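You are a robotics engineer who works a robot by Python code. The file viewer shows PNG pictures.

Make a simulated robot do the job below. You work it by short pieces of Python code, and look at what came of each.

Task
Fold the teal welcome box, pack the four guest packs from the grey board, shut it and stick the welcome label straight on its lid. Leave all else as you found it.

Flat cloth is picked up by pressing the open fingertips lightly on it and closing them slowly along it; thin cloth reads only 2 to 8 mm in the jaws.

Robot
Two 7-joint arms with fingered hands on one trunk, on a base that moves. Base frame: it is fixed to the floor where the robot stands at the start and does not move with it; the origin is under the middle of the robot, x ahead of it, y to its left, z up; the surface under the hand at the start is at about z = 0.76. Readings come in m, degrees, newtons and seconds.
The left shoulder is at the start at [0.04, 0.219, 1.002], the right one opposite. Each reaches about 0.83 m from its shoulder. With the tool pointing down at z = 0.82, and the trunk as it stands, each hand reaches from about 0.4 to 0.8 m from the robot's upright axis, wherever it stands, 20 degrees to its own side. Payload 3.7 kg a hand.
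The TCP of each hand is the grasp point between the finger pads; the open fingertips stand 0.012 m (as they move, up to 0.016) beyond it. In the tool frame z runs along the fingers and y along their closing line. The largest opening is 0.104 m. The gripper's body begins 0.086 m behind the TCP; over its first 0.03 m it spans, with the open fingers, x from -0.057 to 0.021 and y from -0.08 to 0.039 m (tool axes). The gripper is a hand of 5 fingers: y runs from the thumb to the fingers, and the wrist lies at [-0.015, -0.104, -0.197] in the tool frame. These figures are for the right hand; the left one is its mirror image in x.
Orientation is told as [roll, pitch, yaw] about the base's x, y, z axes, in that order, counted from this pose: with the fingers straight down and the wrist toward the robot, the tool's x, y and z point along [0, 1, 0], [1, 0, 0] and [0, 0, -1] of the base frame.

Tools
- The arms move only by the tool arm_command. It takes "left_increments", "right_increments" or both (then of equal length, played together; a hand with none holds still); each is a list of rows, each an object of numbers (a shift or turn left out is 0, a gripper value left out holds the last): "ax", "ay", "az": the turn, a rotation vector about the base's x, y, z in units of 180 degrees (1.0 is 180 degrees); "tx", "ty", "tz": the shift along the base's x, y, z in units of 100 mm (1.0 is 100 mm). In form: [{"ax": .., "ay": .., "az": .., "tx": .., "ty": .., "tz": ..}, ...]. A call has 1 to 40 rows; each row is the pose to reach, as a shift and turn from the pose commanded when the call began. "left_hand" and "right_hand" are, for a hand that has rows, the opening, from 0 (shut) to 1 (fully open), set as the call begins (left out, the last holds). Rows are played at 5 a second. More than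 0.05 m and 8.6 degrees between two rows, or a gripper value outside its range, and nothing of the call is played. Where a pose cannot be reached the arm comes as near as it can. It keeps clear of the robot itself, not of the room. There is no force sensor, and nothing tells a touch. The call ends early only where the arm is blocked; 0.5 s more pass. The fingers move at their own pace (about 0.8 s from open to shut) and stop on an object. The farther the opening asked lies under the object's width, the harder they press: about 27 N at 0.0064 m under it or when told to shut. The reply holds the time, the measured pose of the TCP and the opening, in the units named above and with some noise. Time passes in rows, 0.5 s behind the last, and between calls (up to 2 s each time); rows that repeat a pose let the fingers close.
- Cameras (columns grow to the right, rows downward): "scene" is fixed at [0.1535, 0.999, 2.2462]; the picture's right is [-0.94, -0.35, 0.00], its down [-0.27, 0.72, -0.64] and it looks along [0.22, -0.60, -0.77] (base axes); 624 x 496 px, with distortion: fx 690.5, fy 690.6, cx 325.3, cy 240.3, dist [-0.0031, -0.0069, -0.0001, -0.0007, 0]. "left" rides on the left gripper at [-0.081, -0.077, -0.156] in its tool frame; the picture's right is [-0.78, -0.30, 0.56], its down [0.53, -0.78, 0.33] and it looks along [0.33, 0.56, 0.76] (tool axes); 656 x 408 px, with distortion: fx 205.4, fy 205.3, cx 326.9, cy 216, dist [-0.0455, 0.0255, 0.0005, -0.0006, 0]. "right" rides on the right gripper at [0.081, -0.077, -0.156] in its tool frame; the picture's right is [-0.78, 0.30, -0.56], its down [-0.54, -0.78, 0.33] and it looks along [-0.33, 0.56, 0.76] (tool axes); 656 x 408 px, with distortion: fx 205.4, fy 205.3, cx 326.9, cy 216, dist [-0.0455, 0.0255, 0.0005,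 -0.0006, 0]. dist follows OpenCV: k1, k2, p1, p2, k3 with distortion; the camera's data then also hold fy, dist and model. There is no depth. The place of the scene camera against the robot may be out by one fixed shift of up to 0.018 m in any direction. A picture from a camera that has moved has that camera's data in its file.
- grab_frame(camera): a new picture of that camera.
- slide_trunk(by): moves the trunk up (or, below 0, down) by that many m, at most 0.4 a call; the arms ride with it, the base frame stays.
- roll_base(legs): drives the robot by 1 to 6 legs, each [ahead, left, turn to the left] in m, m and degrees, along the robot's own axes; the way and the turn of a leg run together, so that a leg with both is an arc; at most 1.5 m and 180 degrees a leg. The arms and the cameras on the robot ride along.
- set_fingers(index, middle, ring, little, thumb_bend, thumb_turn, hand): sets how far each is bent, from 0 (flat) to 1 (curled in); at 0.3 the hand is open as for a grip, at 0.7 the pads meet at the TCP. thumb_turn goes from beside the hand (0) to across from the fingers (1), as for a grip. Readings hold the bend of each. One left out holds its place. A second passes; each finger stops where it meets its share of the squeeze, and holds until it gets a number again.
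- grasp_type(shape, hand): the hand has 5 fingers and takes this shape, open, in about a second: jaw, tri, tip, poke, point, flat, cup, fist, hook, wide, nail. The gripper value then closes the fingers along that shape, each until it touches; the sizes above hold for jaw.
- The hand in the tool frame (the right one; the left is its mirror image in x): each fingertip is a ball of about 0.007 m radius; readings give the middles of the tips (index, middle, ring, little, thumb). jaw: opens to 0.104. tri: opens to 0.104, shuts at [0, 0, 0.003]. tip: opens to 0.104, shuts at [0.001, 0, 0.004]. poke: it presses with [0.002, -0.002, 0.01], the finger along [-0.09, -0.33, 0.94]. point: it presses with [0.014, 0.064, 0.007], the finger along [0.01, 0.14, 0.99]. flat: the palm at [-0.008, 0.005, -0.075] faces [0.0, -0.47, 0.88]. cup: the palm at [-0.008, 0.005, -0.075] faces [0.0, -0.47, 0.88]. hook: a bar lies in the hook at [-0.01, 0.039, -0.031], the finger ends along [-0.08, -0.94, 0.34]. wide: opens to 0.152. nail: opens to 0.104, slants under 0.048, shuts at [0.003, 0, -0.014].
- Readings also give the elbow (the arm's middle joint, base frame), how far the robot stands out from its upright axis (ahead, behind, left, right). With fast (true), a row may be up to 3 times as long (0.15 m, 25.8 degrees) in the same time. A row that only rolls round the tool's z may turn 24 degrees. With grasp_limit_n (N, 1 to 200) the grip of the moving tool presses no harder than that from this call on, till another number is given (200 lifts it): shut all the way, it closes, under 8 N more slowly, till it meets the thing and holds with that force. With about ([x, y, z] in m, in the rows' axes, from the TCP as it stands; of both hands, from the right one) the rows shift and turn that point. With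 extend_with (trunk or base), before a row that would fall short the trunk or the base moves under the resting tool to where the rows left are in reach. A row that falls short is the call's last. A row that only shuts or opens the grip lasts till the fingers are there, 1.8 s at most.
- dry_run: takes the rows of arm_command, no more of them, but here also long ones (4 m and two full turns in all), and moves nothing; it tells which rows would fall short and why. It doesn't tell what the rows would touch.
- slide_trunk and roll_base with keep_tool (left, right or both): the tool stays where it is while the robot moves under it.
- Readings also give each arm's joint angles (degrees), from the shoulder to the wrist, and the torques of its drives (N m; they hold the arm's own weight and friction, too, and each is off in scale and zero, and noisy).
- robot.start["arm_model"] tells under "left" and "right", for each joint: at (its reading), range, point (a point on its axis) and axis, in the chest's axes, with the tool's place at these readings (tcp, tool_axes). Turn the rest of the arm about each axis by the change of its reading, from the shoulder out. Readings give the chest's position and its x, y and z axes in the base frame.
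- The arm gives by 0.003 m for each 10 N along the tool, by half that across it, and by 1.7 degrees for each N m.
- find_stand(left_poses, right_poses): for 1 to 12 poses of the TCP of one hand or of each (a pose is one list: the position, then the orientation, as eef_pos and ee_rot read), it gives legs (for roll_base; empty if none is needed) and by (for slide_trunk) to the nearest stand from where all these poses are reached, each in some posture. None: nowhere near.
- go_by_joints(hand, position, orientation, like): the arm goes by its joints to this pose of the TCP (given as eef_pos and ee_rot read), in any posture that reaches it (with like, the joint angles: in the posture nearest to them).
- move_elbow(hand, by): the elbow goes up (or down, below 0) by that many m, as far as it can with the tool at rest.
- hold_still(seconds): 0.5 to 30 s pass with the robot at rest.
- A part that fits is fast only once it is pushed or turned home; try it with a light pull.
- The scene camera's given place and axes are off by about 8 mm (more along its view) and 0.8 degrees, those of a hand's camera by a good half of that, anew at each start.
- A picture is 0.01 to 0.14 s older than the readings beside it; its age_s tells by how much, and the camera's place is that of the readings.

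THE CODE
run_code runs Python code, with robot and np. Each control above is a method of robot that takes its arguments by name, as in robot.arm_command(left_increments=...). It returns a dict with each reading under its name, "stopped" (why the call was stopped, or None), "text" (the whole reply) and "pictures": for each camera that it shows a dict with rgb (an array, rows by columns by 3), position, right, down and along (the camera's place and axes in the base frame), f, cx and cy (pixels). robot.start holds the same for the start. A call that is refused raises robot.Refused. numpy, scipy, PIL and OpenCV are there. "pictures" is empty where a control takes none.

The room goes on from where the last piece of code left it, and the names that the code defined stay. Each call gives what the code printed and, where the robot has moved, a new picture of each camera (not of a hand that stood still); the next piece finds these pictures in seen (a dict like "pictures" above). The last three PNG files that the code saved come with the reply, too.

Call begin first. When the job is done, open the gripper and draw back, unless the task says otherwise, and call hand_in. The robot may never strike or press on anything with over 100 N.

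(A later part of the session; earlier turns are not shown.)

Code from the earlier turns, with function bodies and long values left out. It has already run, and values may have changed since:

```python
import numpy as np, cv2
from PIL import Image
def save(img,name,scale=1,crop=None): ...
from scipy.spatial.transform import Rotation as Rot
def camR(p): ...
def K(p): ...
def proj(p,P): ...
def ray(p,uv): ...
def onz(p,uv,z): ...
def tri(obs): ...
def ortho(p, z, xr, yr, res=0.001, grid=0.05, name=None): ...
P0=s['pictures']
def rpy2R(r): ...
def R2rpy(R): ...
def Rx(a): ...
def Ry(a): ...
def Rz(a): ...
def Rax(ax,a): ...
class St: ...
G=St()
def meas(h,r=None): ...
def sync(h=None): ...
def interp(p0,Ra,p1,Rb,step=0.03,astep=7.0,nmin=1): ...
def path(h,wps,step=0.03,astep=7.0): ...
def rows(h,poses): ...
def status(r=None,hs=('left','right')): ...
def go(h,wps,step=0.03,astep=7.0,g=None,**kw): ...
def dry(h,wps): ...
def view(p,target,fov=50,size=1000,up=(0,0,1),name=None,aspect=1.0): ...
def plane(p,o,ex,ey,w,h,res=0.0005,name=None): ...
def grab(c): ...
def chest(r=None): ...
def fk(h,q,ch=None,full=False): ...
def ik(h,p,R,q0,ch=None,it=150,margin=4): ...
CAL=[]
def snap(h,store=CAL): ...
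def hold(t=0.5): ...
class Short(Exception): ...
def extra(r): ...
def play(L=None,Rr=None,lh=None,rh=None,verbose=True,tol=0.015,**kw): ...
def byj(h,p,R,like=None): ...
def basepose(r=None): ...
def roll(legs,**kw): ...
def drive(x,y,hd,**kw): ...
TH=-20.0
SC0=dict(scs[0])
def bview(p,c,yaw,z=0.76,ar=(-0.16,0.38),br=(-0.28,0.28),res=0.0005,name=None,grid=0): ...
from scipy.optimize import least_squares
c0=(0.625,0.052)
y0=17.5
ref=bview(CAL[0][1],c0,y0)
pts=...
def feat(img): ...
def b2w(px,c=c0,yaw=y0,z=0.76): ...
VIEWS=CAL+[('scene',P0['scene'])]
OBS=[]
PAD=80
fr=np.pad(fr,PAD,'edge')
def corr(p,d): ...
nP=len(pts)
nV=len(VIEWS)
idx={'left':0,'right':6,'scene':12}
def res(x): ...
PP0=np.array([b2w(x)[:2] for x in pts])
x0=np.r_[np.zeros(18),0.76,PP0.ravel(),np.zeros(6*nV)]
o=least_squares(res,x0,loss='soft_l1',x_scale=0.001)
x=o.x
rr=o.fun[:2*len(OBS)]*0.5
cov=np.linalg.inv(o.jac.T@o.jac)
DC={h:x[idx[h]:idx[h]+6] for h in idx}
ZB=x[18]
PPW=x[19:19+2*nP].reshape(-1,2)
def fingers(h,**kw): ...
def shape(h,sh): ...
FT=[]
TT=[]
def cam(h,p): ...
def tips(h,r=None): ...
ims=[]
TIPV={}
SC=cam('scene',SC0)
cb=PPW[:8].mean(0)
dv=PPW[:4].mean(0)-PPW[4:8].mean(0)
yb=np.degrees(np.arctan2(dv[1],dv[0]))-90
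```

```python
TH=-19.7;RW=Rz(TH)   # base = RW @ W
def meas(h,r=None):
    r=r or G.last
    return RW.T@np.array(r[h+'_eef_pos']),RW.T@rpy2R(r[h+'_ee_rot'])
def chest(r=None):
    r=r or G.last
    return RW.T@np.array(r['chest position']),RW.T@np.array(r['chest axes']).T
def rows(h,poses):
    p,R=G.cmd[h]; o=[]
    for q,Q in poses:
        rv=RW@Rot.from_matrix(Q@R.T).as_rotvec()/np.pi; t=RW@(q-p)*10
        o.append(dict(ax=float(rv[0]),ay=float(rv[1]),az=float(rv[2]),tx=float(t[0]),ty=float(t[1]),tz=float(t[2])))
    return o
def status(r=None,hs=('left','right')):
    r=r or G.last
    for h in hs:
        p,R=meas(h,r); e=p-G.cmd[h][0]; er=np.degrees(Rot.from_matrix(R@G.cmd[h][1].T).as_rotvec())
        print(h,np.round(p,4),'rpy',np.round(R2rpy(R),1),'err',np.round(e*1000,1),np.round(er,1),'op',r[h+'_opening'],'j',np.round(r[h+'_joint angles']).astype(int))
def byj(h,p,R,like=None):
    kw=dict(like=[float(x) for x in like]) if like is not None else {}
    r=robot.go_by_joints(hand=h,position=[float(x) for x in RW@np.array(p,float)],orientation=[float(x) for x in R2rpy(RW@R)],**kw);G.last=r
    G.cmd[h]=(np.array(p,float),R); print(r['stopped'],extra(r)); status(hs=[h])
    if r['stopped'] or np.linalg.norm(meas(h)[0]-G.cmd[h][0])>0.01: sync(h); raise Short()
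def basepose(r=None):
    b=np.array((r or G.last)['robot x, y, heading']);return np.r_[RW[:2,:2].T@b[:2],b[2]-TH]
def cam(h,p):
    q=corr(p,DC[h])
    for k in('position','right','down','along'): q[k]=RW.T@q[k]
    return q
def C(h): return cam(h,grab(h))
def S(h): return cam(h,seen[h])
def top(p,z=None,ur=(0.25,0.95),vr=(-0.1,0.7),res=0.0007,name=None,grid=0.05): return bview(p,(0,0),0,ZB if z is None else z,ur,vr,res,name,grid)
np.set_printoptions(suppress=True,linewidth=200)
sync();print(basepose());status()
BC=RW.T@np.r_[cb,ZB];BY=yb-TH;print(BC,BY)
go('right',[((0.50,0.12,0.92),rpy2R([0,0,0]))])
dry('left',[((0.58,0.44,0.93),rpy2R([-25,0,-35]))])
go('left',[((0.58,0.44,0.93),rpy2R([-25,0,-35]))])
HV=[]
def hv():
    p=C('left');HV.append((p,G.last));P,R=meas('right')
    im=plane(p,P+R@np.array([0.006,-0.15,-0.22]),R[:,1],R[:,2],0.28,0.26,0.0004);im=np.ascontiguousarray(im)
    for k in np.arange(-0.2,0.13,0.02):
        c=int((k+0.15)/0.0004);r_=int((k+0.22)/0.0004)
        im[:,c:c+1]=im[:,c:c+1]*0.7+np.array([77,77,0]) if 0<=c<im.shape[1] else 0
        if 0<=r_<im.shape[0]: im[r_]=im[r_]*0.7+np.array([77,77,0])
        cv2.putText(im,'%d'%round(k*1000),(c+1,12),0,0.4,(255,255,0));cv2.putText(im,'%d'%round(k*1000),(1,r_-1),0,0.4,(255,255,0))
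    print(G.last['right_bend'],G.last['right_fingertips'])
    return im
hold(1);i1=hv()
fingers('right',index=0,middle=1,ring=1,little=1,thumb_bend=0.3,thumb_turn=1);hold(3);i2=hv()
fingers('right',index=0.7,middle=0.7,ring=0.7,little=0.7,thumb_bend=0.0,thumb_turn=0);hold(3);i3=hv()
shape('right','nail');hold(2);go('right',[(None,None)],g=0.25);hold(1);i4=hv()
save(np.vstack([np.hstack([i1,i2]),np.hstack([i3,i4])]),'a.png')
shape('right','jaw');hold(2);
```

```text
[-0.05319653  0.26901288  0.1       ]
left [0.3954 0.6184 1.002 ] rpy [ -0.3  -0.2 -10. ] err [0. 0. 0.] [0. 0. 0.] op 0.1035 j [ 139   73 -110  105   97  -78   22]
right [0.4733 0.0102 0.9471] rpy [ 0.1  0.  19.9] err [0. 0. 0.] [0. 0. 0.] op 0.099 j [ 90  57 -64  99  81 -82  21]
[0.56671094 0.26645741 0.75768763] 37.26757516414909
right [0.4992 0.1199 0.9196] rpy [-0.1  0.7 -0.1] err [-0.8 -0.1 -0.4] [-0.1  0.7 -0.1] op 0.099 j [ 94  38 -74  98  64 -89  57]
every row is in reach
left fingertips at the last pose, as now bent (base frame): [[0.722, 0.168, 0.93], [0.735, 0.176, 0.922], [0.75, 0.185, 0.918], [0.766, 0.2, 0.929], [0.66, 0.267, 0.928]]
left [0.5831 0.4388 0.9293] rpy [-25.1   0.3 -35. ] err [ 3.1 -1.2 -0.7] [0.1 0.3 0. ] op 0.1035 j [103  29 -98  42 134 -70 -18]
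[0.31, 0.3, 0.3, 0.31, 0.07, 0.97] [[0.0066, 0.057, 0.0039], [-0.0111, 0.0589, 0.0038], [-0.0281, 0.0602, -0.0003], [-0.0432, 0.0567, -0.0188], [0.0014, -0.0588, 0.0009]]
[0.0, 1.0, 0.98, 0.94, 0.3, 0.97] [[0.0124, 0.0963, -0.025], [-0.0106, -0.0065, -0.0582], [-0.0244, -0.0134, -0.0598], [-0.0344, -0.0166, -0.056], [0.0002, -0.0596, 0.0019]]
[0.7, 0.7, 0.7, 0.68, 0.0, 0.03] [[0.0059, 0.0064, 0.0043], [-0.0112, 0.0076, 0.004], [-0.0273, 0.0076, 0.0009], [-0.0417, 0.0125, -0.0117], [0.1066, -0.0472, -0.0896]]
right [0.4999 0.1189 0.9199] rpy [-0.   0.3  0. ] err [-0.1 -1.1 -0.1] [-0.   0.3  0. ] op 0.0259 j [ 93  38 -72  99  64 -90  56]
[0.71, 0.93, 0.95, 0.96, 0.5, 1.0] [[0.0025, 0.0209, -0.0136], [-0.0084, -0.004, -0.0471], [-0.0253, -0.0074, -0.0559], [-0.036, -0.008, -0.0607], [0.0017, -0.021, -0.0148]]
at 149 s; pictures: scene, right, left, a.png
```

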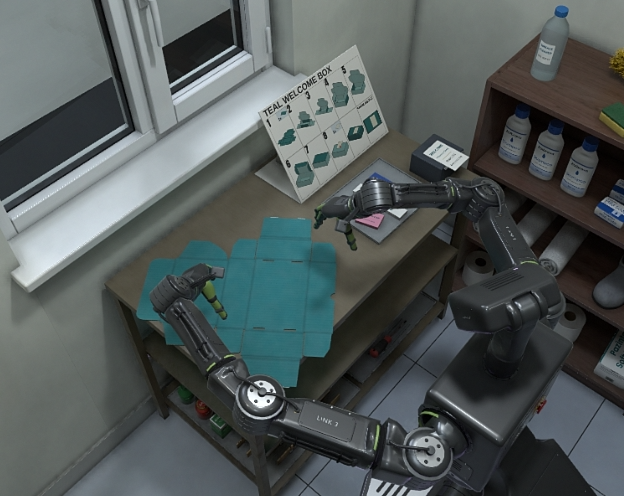

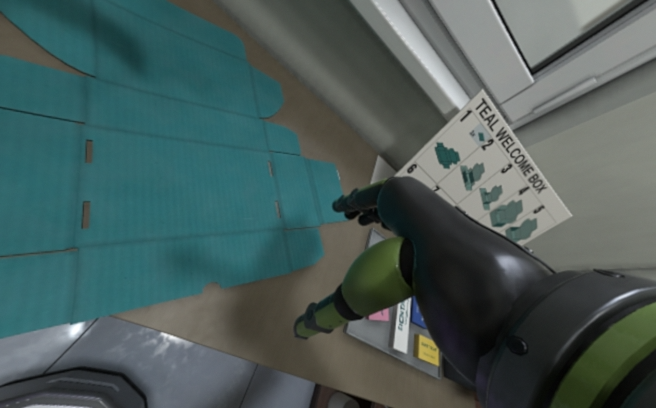

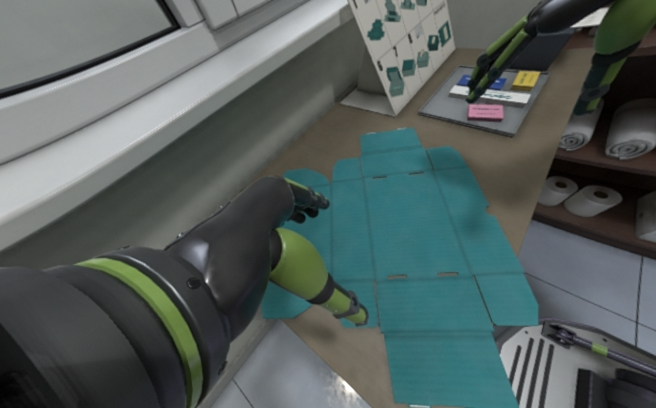

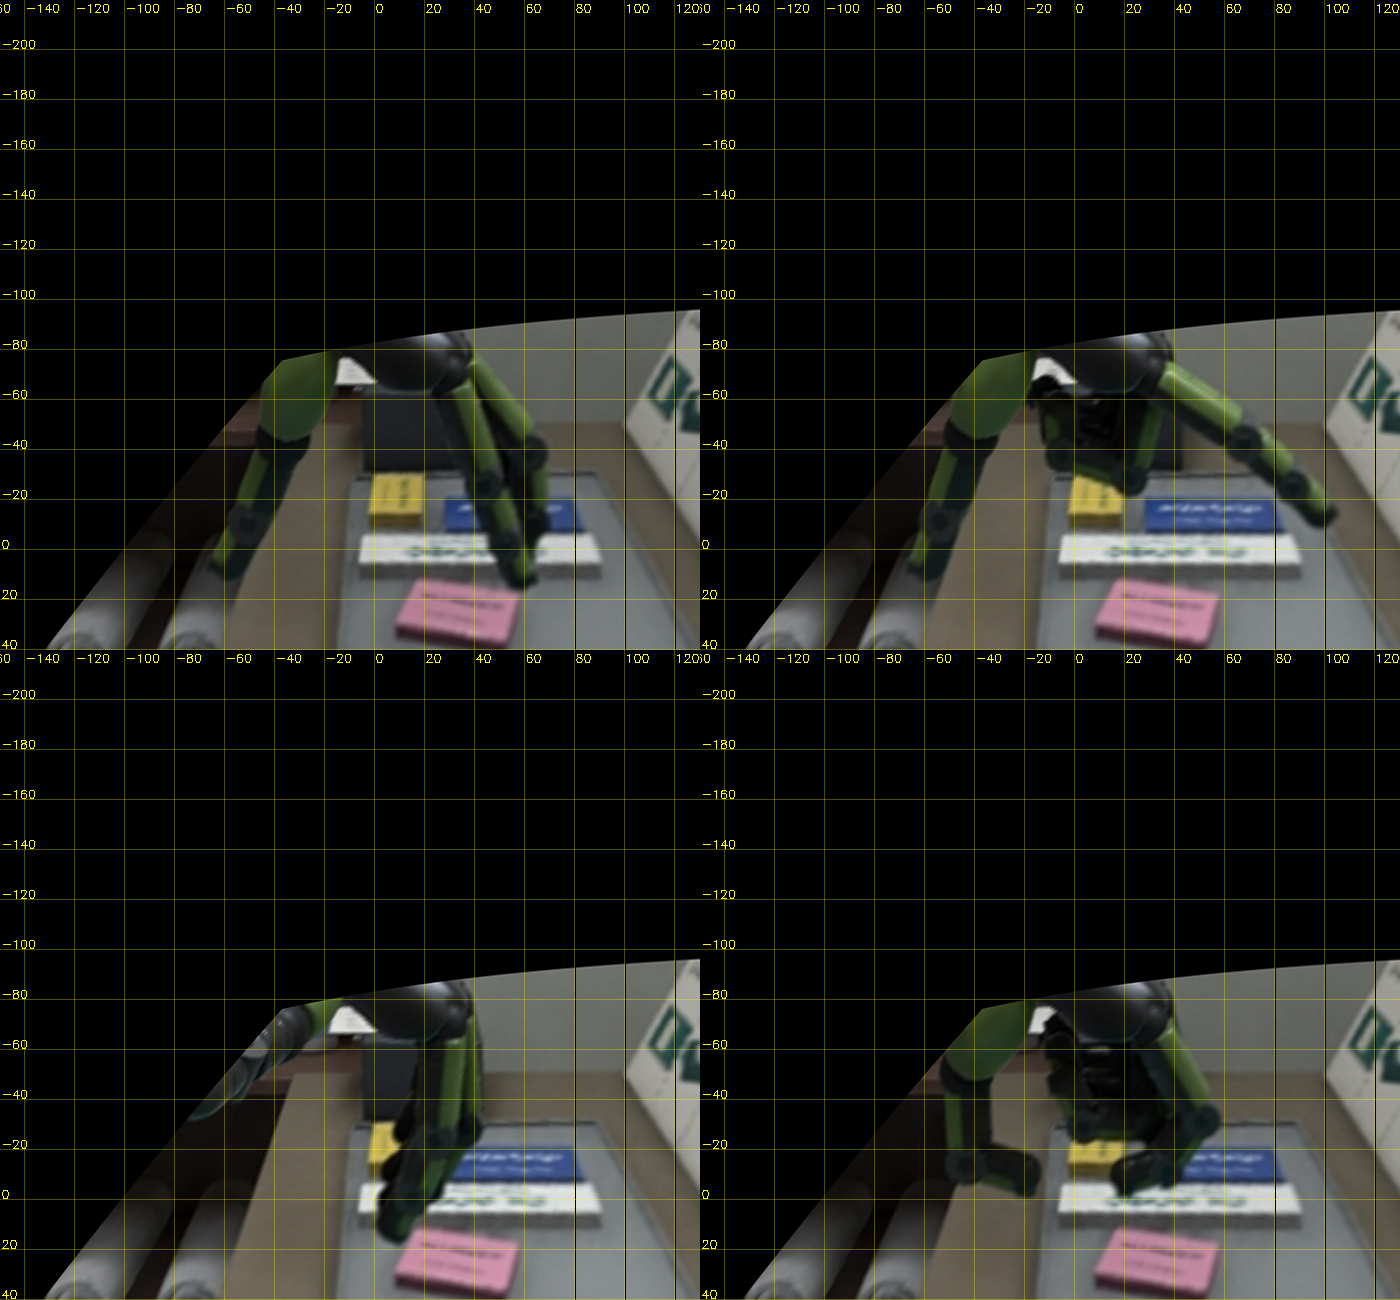

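```python
go('right',[((0.45,-0.02,0.92),rpy2R([0,0,30]))])
Rl=rpy2R([0,0,-10])
go('left',[((0.567,0.275,0.86),Rl),((0.567,0.275,0.785),Rl,0.02)])
hold(1)
for z in np.arange(0.778,0.7605,-0.0015):
    r=go('left',[((0.567,0.275,z),Rl)],verbose=False)
    p,R=meas('left');T=tips('left')
    print(round(z,4),np.round((p-G.cmd['left'][0])*1000,1),np.round(T[:,2],4),r['left_joint torques'],r['chest position'][2])
    if p[2]-z>0.003: break
```

```text
right [ 0.4508 -0.0225  0.923 ] rpy [-0.2 -0.1 29.8] err [ 0.8 -2.5  3. ] [-0.1 -0.2 -0.2] op 0.1031 j [ 85  65 -62 101  88 -77   6]
left [0.5678 0.2762 0.784 ] rpy [ -0.1   0.2 -10.1] err [ 0.8  1.2 -1. ] [-0.1  0.2 -0.1] op 0.1035 j [ 104   11 -117   73   77  -49   63]
0.778 [ 0.1  1.9 -0.3] [0.7746 0.7742 0.7781 0.7964 0.7761] [19.1, 1.31, 3.67, -0.96, -0.57, 0.53, 0.0] 1.0015
0.7765 [-0.7  2.8 -2.4] [0.771  0.7706 0.7745 0.7928 0.7725] [17.93, 0.54, 4.3, -0.64, -0.41, 0.42, 0.04] 1.0015
0.775 [1.  1.7 0.5] [0.7725 0.7721 0.776  0.7943 0.7738] [17.34, 0.21, 4.77, -0.69, -0.4, 0.56, 0.12] 1.0015
0.7735 [0.5 2.  1.6] [0.7722 0.7718 0.7758 0.794  0.7733] [17.57, 1.38, 3.82, -0.21, -0.31, 0.41, 0.16] 1.0015
0.772 [0.7 1.5 2.3] [0.7717 0.7713 0.7753 0.7935 0.7722] [15.21, 0.45, 3.09, -0.29, 0.0, 0.23, 0.07] 1.0025
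0.7705 [1.3 1.3 3.7] [0.7718 0.7709 0.7754 0.7936 0.7719] [15.28, 0.23, 2.93, -0.29, -0.11, 0.2, -0.02] 1.0024
at 157 s; pictures: scene, right, left
```

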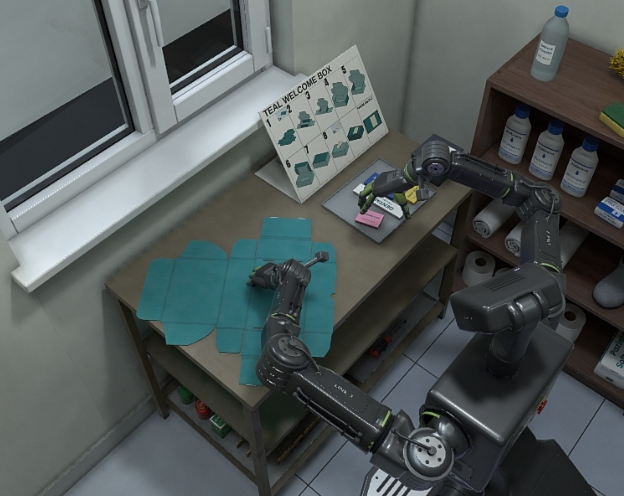

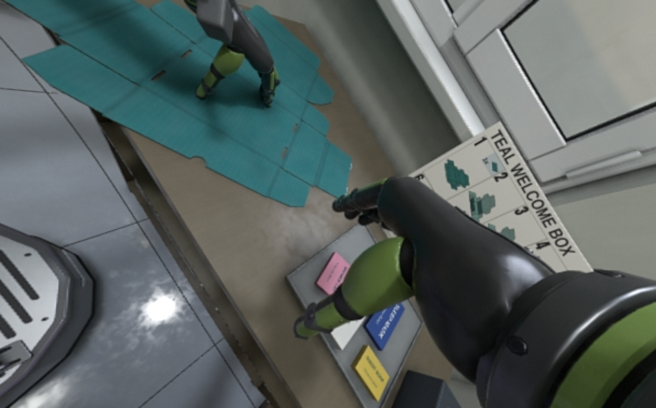

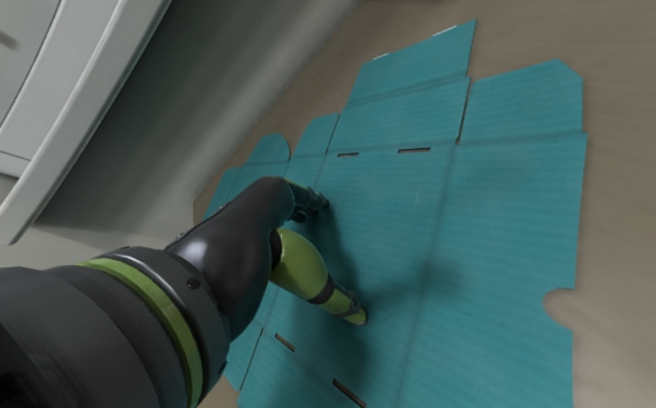

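```python
VIEWS=VIEWS+[('left',grab('left')),('right',grab('right'))]
for vi in (len(VIEWS)-2,len(VIEWS)-1):
    h,p=VIEWS[vi];cc=c0
    im=bview(p,cc,y0);fi=np.pad(feat(im),PAD,'edge');n=0
    for j,(x_,y_) in enumerate(pts if isinstance(pts,list) else []):
        w=22;S_=40;X=x_+PAD;Y=y_+PAD
        T=fr[Y-w:Y+w+1,X-w:X+w+1];I=fi[Y-w-S_:Y+w+S_+1,X-w-S_:X+w+S_+1]
        M=cv2.matchTemplate(I,T,cv2.TM_CCOEFF_NORMED);_,mx,_,(a,b)=cv2.minMaxLoc(M)
        if mx>0.85 and 0<a<2*S_ and 0<b<2*S_:
            uv=proj(p,b2w((x_+a-S_,y_+b-S_),cc))[0]
            if 8<uv[0]<p['rgb'].shape[1]-8 and 8<uv[1]<p['rgb'].shape[0]-8: OBS.append((vi,j,uv));n+=1
    print(vi,h,n)
nV=len(VIEWS)
x0=np.r_[x,np.zeros(12)]
o=least_squares(lambda x:np.r_[res(x),(x[18]-0.763)/0.0001],x0,loss='soft_l1',x_scale=0.001)
x=o.x;print(np.round(x[:18].reshape(3,6)*[1000,1000,1000,57.3,57.3,57.3],2),'z',x[18])
rr=o.fun[:2*len(OBS)]*0.5;print('median px',np.median(np.abs(rr)),np.percentile(np.abs(rr),90))
print(np.round(x[19+2*nP:].reshape(-1,6)[-4:]*[1000,1000,1000,57.3,57.3,57.3],2))
DC={h:x[idx[h]:idx[h]+6].copy() for h in idx};ZB=0.763;PPW=x[19:19+2*nP].reshape(-1,2)
cb=PPW[:8].mean(0);dv=PPW[:4].mean(0)-PPW[4:8].mean(0);yb=np.degrees(np.arctan2(dv[1],dv[0]))-90
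BC=RW.T@np.r_[cb,ZB];BY=yb-TH;print(BC,BY)
print(np.round(1000*(PPW-cb)@Rz(yb)[:2,:2],1).tolist())
bview(cam('left',VIEWS[-2][1]),BC,BY,ZB,(-0.16,0.1),(-0.28,0.05),0.00025,'a.png',0.02)
bview(cam('scene',P0['scene']),BC,BY,ZB,(-0.16,0.38),(-0.28,0.28),0.0005,'b.png',0.02);
```

```text
16 left 17
17 right 19
[[-6.4   4.33 -8.39 -0.46 -0.05  0.04]
 [-0.58 -1.39  2.95  0.16  0.18 -0.07]
 [ 3.82 10.03 -1.29 -0.18 -0.25  0.37]] z 0.7629948397955122
median px 0.1447363074329786 0.4181268691796961
[[ 0.02 -0.01  0.66 -0.03 -0.   -0.12]
 [ 0.01  0.03 -0.   -0.   -0.    0.  ]
 [-0.53 -0.61  0.34  0.03  0.04 -0.  ]
 [-0.4  -0.43  0.45 -0.07  0.01  0.05]]
[0.56628233 0.26591964 0.763     ] 37.18300453646032
[[53.9, 109.4], [24.2, 109.4], [-23.7, 109.1], [-54.3, 109.2], [54.5, -109.2], [23.8, -109.3], [-23.7, -109.4], [-54.6, -109.3], [-141.1, 0.2], [-68.2, 265.6], [66.3, 265.2], [67.7, -266.0], [-67.5, -265.5], [126.8, 181.4], [128.4, -182.1], [149.3, -111.2], [148.5, 108.6], [263.7, -167.5], [288.4, -103.1], [-72.6, -183.2], [75.9, -182.1], [-75.7, 181.4], [75.7, 183.2], [-131.4, 183.4], [352.9, 92.2], [354.3, -90.7], [286.2, 103.3]]
at 157 s; pictures: a.png, b.png
```

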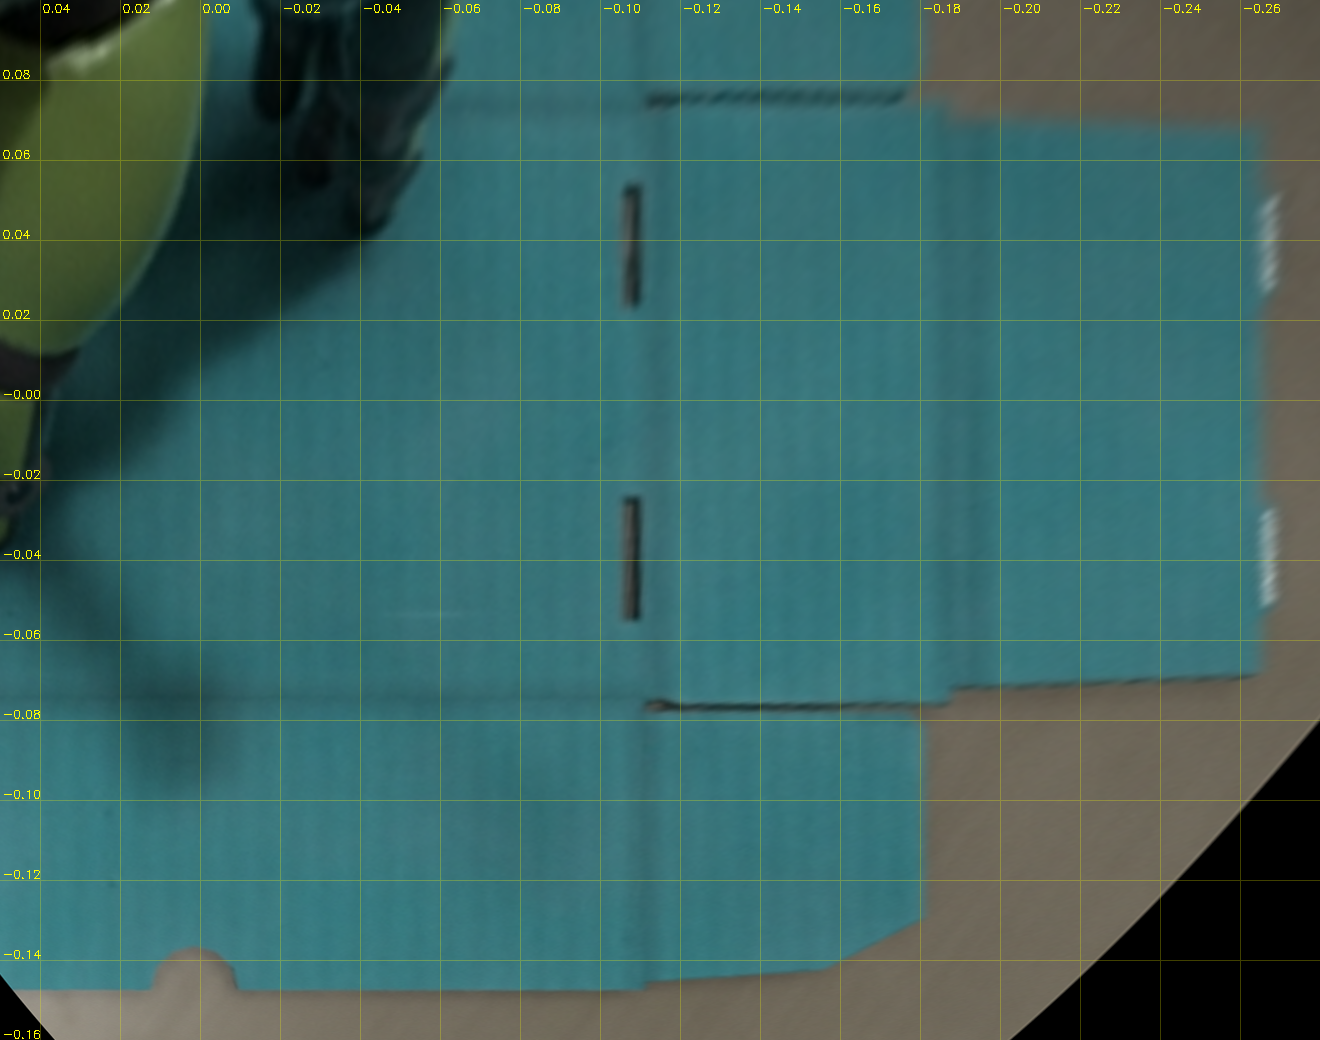

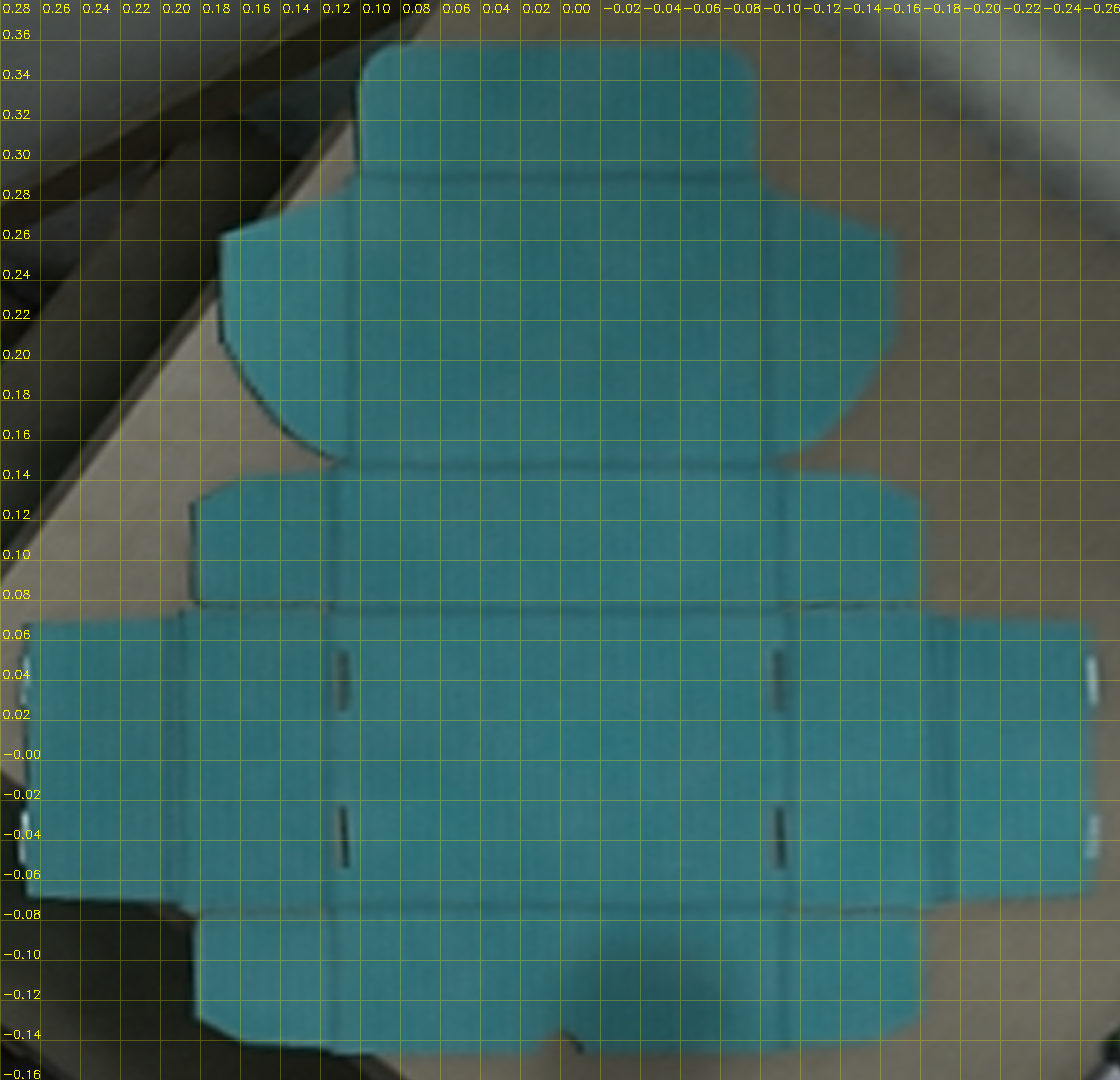

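```python
# ---- box model (mm); local panel coords (s along hinge, t away from hinge)
def panels(c,yaw,A):
    g=lambda k:A.get(k,0)
    out={}
    def child(F,o,d,ang):
        # F=(origin,ex,ey,n) in flat coordinates; hinge through flat point o, panel extends along flat direction d
        Rp,tp=F; d=np.array([d[0],d[1],0.]);ax=np.cross(d,[0,0,1.]);Q=Rax(ax,ang);o=np.array([o[0],o[1],0.])/1000
        return (Rp@Q,Rp@(o-Q@o)+tp)
    B=(Rz(yaw),np.array([c[0],c[1],ZB-0.001 if len(c)<3 else c[2]-0.001]))
    def add(n,F,poly): out[n]=(np.c_[np.array(poly,float)/1000,np.zeros(len(poly))]@F[0].T+F[1],F)
    add('base',B,[(-74,-114.5),(-74,114.5),(74,114.5),(74,-114.5)])
    for sa,n in((-1,'F'),(1,'B')):
        F=child(B,(sa*74,0),(sa,0),g(n));add(n,F,[(sa*74,-112),(sa*147.5,-112),(sa*147.5,112),(sa*74,112)])
        for sb,m in((1,'L'),(-1,'R')):
            E=child(F,(0,sb*112),(0,sb),g('e'+n+m));add('e'+n+m,E,[(sa*77,sb*112),(sa*145,sb*112),(sa*142,sb*156),(sa*129,sb*182),(sa*78,sb*182)])
        if n=='B':
            L=child(F,(147.5,0),(1,0),g('lid'));add('lid',L,[(147.5,-105),(291.5,-105),(291.5,105),(147.5,105)])
            T=child(L,(291.5,0),(1,0),g('T'));add('T',T,[(291.5,-102),(340,-101),(354,-95),(359,-82),(359,82),(354,95),(340,101),(291.5,102)])
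            for sb,m in((1,'L'),(-1,'R')):
                Wg=child(L,(0,sb*105),(0,sb),g('w'+m));add('w'+m,Wg,[(150,sb*105),(153,sb*120),(162,sb*136),(178,sb*152),(210,sb*169),(263,sb*169),(286,sb*105)])
    for sb,m in((1,'L'),(-1,'R')):
        O=child(B,(0,sb*114.5),(0,sb),g('o'+m));add('o'+m,O,[(-75,sb*114.5),(-75,sb*187.5),(75,sb*187.5),(75,sb*114.5)])
        S1=child(O,(0,sb*187.5),(0,sb),g('i'+m)/2);add('s'+m,S1,[(-72,sb*187.5),(-72,sb*194),(72,sb*194),(72,sb*187.5)])
        I=child(S1,(0,sb*194),(0,sb),g('i'+m)/2);add('i'+m,I,[(-72,sb*194),(-68.5,sb*265.5),(68.5,sb*265.5),(72,sb*194)])
    return out
G.c=BC[:2].copy();G.yaw=BY;G.A={}
def PN(**kw):
    A=dict(G.A);A.update(kw);return panels(G.c,G.yaw,A)
def flat2w(n,a,b,off=0,**kw):
    F=PN(**kw)[n][1];return F[0]@(np.array([a,b,off],float)/1000)+F[1]
def overlay(p,name=None,scale=2,crop=None,pn=None,only=None,fit=False):
    pn=pn or PN()
    if fit:
        uv=proj(p,np.vstack([v[0] for k,v in pn.items() if only is None or k in only]));H,W_=p['rgb'].shape[:2]
        crop=(int(max(0,uv[:,0].min()-20)),int(max(0,uv[:,1].min()-20)),int(min(W_,uv[:,0].max()+20)),int(min(H,uv[:,1].max()+20)))
        scale=min(1300/(crop[2]-crop[0]),1000/(crop[3]-crop[1]))
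    x0,y0_,x1,y1=crop or (0,0,p['rgb'].shape[1],p['rgb'].shape[0])
    im=(255*(p['rgb'][y0_:y1,x0:x1]/255.)**0.75).astype(np.uint8)
    im=np.ascontiguousarray(cv2.resize(im,None,fx=scale,fy=scale,interpolation=cv2.INTER_CUBIC))
    for k,(poly,F) in pn.items():
        if only is not None and k not in only: continue
        P=np.vstack([poly[i]+(poly[(i+1)%len(poly)]-poly[i])*np.linspace(0,1,max(2,int(np.linalg.norm(poly[(i+1)%len(poly)]-poly[i])/0.005)))[:,None] for i in range(len(poly))])
        uv=(proj(p,P)-[x0,y0_]+0.5)*scale-0.5
        for q in uv:
            if np.abs(q).max()<5000: cv2.circle(im,(int(round(q[0])),int(round(q[1]))),1,(255,230,0),-1)
    if name: Image.fromarray(im).save(name)
    return im
def slide(h,c1,yaw1,n=None):
    p,R=G.cmd[h];c_0=np.r_[G.c,0];c_1=np.r_[c1,0];dy=yaw1-G.yaw
    n=n or int(max(3,np.linalg.norm(c_1-c_0)/0.008,abs(dy)/2.5))
    P=[(c_0+(c_1-c_0)*t+Rz(dy*t)@(p-c_0),Rz(dy*t)@R) for t in np.arange(1,n+1)/n]
    play(L=P) if h=='left' else play(Rr=P)
    G.c=np.array(c1,float);G.yaw=yaw1
slide('left',(0.49,0.37),0)
overlay(C('scene'),'a.png',fit=True);overlay(C('left'),'b.png');
```

```text
left [0.4985 0.3764 0.7726] rpy [  0.1  -0.7 -47.6] err [ 2.4 -0.4  2.1] [-0.4 -0.5 -0.4] op 0.1034 j [ 100   38 -112   92   95  -37    5]
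at 161 s; pictures: scene, left, a.png, b.png
```

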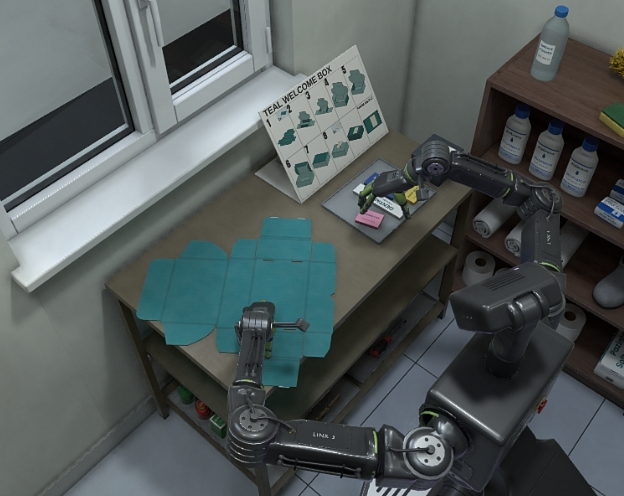

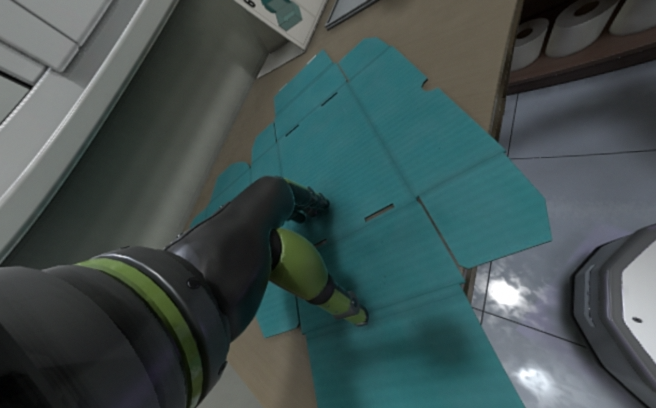

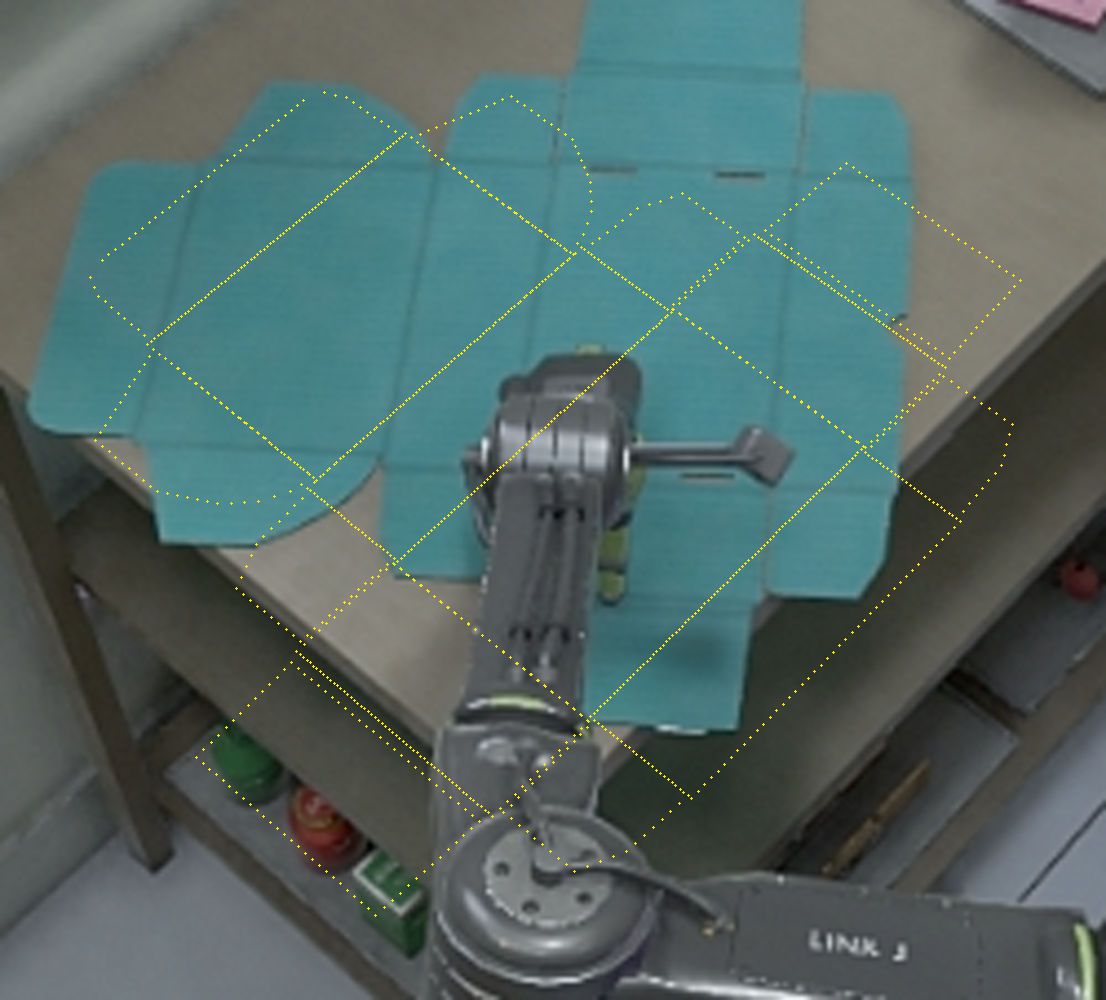

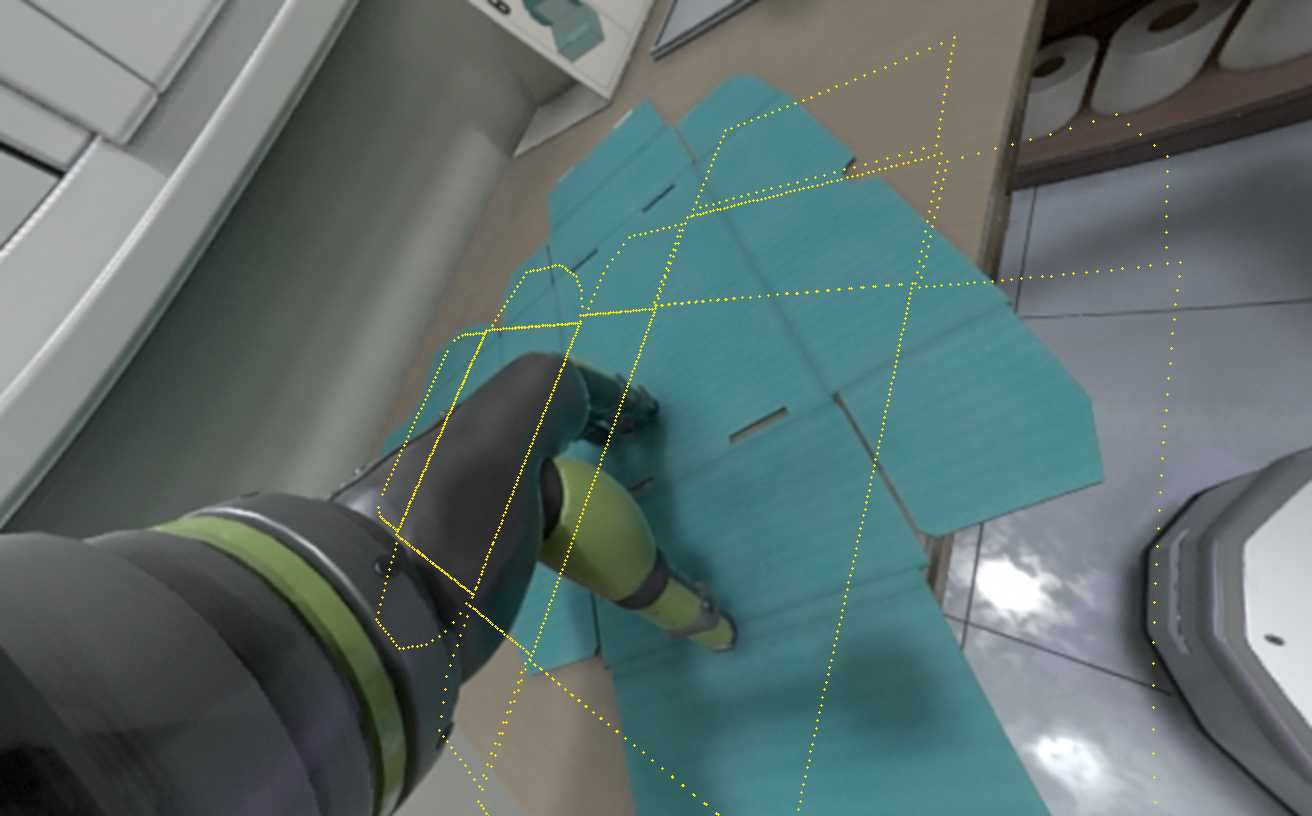

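```python
G.c=BC[:2].copy();G.yaw=BY
def up(h,dz,step=0.015,**kw): return go(h,[(G.cmd[h][0]+[0,0,dz],None)],step=step,**kw)
def setf(h,wait=2.0,**kw):
    fingers(h,**kw)
    prev=np.array(G.last[h+'_fingertips'])
    for i in range(8):
        hold(0.6);cur=np.array(G.last[h+'_fingertips'])
        if np.abs(cur-prev).max()<0.001:break
        prev=cur
    return cur
def tool_for(h,k,P,R,off=(0,0,0)):
    t=np.array(G.last[h+'_fingertips'])[k]
    if t.ndim>1:t=t.mean(0)
    return np.array(P,float)-R@(t+np.array(off))
up('left',0.06)
print(setf('left',index=0,middle=0.03,ring=0,little=0,thumb_bend=0,thumb_turn=0))
Rl=rpy2R([0,0,-20])
Pp=flat2w('base',0,40);print(Pp)
go('left',[(tool_for('left',1,[Pp[0],Pp[1],0.83],Rl),Rl),(tool_for('left',1,[Pp[0],Pp[1],0.778],Rl),Rl,0.015)])
def touch(h,dirn=(0,0,-1),maxd=0.02,step=0.002,thr=0.0035,k=None,show=True):
    dirn=np.array(dirn,float);hold(0.5);d=0
    T0=tips(h);e0=T0@dirn
    while d<maxd-1e-9:
        go(h,[(G.cmd[h][0]+dirn*step,None)],verbose=False);d+=step
        lag=d-(tips(h)@dirn-e0);l=lag.max() if k is None else lag[k]
        if show: print(round(d,4),np.round(lag*1000,1),np.round(tips(h)[:,2],4),G.last[h+'_joint torques'])
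        if l>thr: return True
    return False
touch('left',thr=0.005)
a0=C('scene')
go('left',[(G.cmd['left'][0]+[-0.02,0.03,0],None)],step=0.005)
overlay(C('scene'),'a.png',fit=True);
```

```text
left [0.4966 0.3772 0.8301] rpy [  0.1   0.2 -47.5] err [ 0.6  0.4 -0.4] [ 0.2  0.1 -0.3] op 0.1037 j [ 106   39 -108   92  100  -44    3]
[[-0.0124  0.0951 -0.0248]
 [ 0.0118  0.102  -0.0143]
 [ 0.033   0.098  -0.0248]
 [ 0.0529  0.0761 -0.0368]
 [-0.1071 -0.046  -0.0903]]
[0.54210782 0.29778801 0.762     ]
left [0.442  0.3229 0.7625] rpy [  0.    0.1 -20.3] err [-0.2  1.3 -1.2] [ 0.   0.1 -0.3] op 0.1682 j [ 107   29 -120  110   58  -50   77]
0.002 [0.9 0.9 0.9 0.9 0.9] [0.7866 0.7761 0.7866 0.7986 0.8521] [15.29, -0.47, 5.04, 0.2, -0.53, 0.37, 0.12]
0.004 [1.1 1.1 1.1 1.1 1.1] [0.7848 0.7743 0.7848 0.7968 0.8503] [15.14, -0.28, 4.84, 0.21, -0.52, 0.36, 0.08]
0.006 [1.1 1.1 1.1 1.1 1.1] [0.7828 0.7723 0.7828 0.7948 0.8483] [15.08, 0.25, 5.5, 0.34, -0.52, 0.46, 0.11]
0.008 [0.2 0.2 0.2 0.2 0.2] [0.7799 0.7694 0.7799 0.7919 0.8454] [15.46, -0.4, 5.4, 0.3, -0.51, 0.33, 0.12]
0.01 [1.6 1.6 1.6 1.6 1.6] [0.7793 0.7688 0.7793 0.7913 0.8448] [15.3, -0.2, 4.84, 0.24, -0.46, 0.31, 0.06]
0.012 [2.1 3.9 2.1 2.1 1.6] [0.7778 0.7691 0.7778 0.7898 0.8428] [14.35, -0.18, 4.57, 0.82, -0.45, 0.25, 0.11]
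0.014 [3.2 5.5 3.3 3.2 2.1] [0.7769 0.7687 0.777  0.7889 0.8413] [13.86, 0.3, 4.69, 0.75, -0.29, 0.11, 0.14]
left [0.4216 0.3527 0.7508] rpy [  0.    0.1 -20.2] err [-0.6  1.1  1.1] [ 0.   0.1 -0.2] op 0.1682 j [ 107   35 -122  116   53  -50   79]
at 175 s; pictures: scene, left, a.png
```

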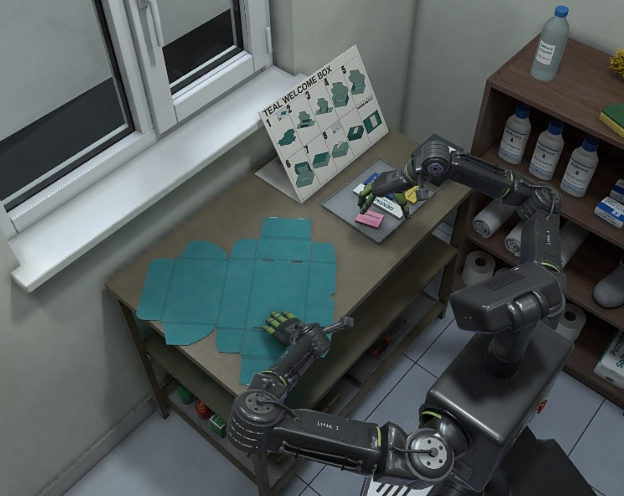

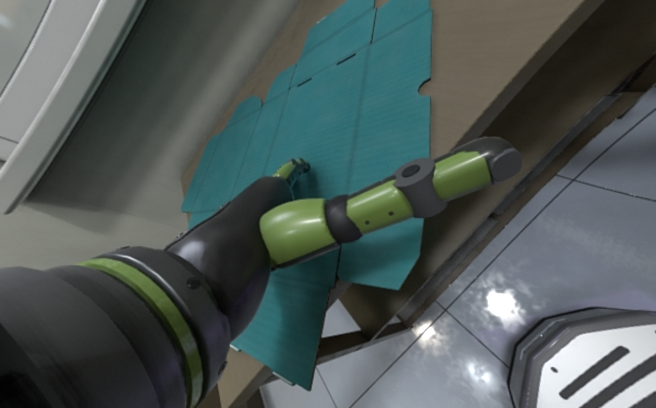

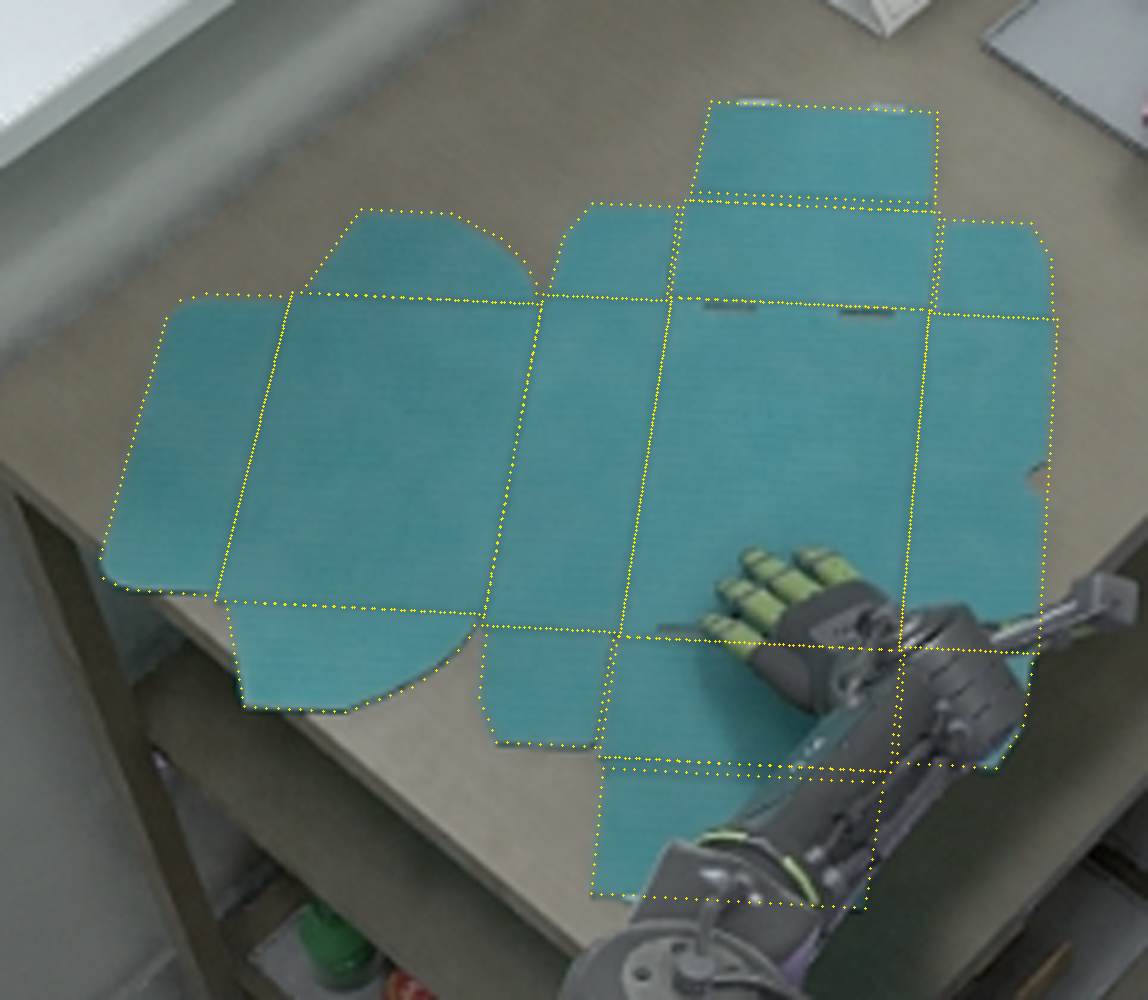

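```python
up('left',0.08)
def shp(h,sh):
    shape(h,sh);prev=np.array(G.last[h+'_fingertips'])
    for i in range(8):
        hold(0.6);cur=np.array(G.last[h+'_fingertips'])
        if np.abs(cur-prev).max()<0.001:break
        prev=cur
    return cur
print(shp('left','poke'))
Rl=rpy2R([0,0,-30])
Pp=flat2w('base',-88,248);print(Pp)
go('left',[(tool_for('left',0,[Pp[0],Pp[1],0.82],Rl),Rl),(tool_for('left',0,[Pp[0],Pp[1],0.760],Rl),Rl,0.015)])
A_=Rz(G.yaw)[:,0]
touch('left',A_,maxd=0.024,step=0.003,thr=0.006)
print(tips('left')[0])
overlay(C('scene'),'a.png',fit=True);overlay(C('left'),'b.png');
```

```text
left [0.4213 0.3524 0.8312] rpy [  0.    0.1 -20.2] err [-1.   0.8  1.5] [ 0.   0.1 -0.2] op 0.1682 j [ 118   36 -119  116   69  -52   70]
[[-0.0017  0.0002  0.0035]
 [ 0.009  -0.0038 -0.0475]
 [ 0.0246 -0.008  -0.0549]
 [ 0.0378 -0.0082 -0.062 ]
 [-0.0065 -0.003  -0.0412]]
[0.34628994 0.4103196  0.762     ]
left [0.3477 0.4138 0.764 ] rpy [  0.1   0.2 -29.9] err [0.8 2.  0.5] [0.2 0.1 0.1] op 0.0 j [ 112   54 -126  132   53  -46   64]
0.003 [-0.1 -0.1 -0.1 -0.1 -0.1] [0.7616 0.8126 0.8201 0.8272 0.8063] [12.01, -1.12, 4.36, 0.95, -0.33, 0.49, 0.01]
0.006 [1.2 1.2 1.2 1.2 1.2] [0.7617 0.8127 0.8202 0.8273 0.8064] [11.51, -2.21, 4.71, 1.32, -0.2, 0.48, 0.07]
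0.009 [0.8 0.8 0.8 0.8 0.8] [0.7601 0.8111 0.8186 0.8257 0.8048] [11.81, -1.37, 4.42, 1.64, -0.27, 0.52, -0.02]
0.012 [1.2 1.2 1.2 1.2 1.2] [0.7603 0.8113 0.8188 0.8259 0.805 ] [11.65, -1.47, 4.17, 0.91, -0.25, 0.51, 0.03]
0.015 [ 0.1  0.  -0.  -0.   0. ] [0.76   0.811  0.8185 0.8256 0.8047] [12.04, -1.31, 4.75, 1.06, -0.37, 0.5, 0.01]
0.018 [0.2 0.2 0.2 0.2 0.2] [0.7604 0.8114 0.8189 0.826  0.8051] [12.04, -1.15, 4.54, 0.7, -0.29, 0.4, 0.03]
0.021 [0.7 0.8 0.8 0.8 0.8] [0.7593 0.8104 0.8178 0.825  0.804 ] [12.05, -1.03, 4.56, 0.83, -0.33, 0.5, 0.0]
0.024 [0.9 0.8 0.8 0.8 0.8] [0.7599 0.8109 0.8184 0.8255 0.8046] [11.95, -1.48, 5.07, 0.91, -0.4, 0.64, 0.08]
[0.36607658 0.42504193 0.75989604]
at 186 s; pictures: scene, left, a.png, b.png
```

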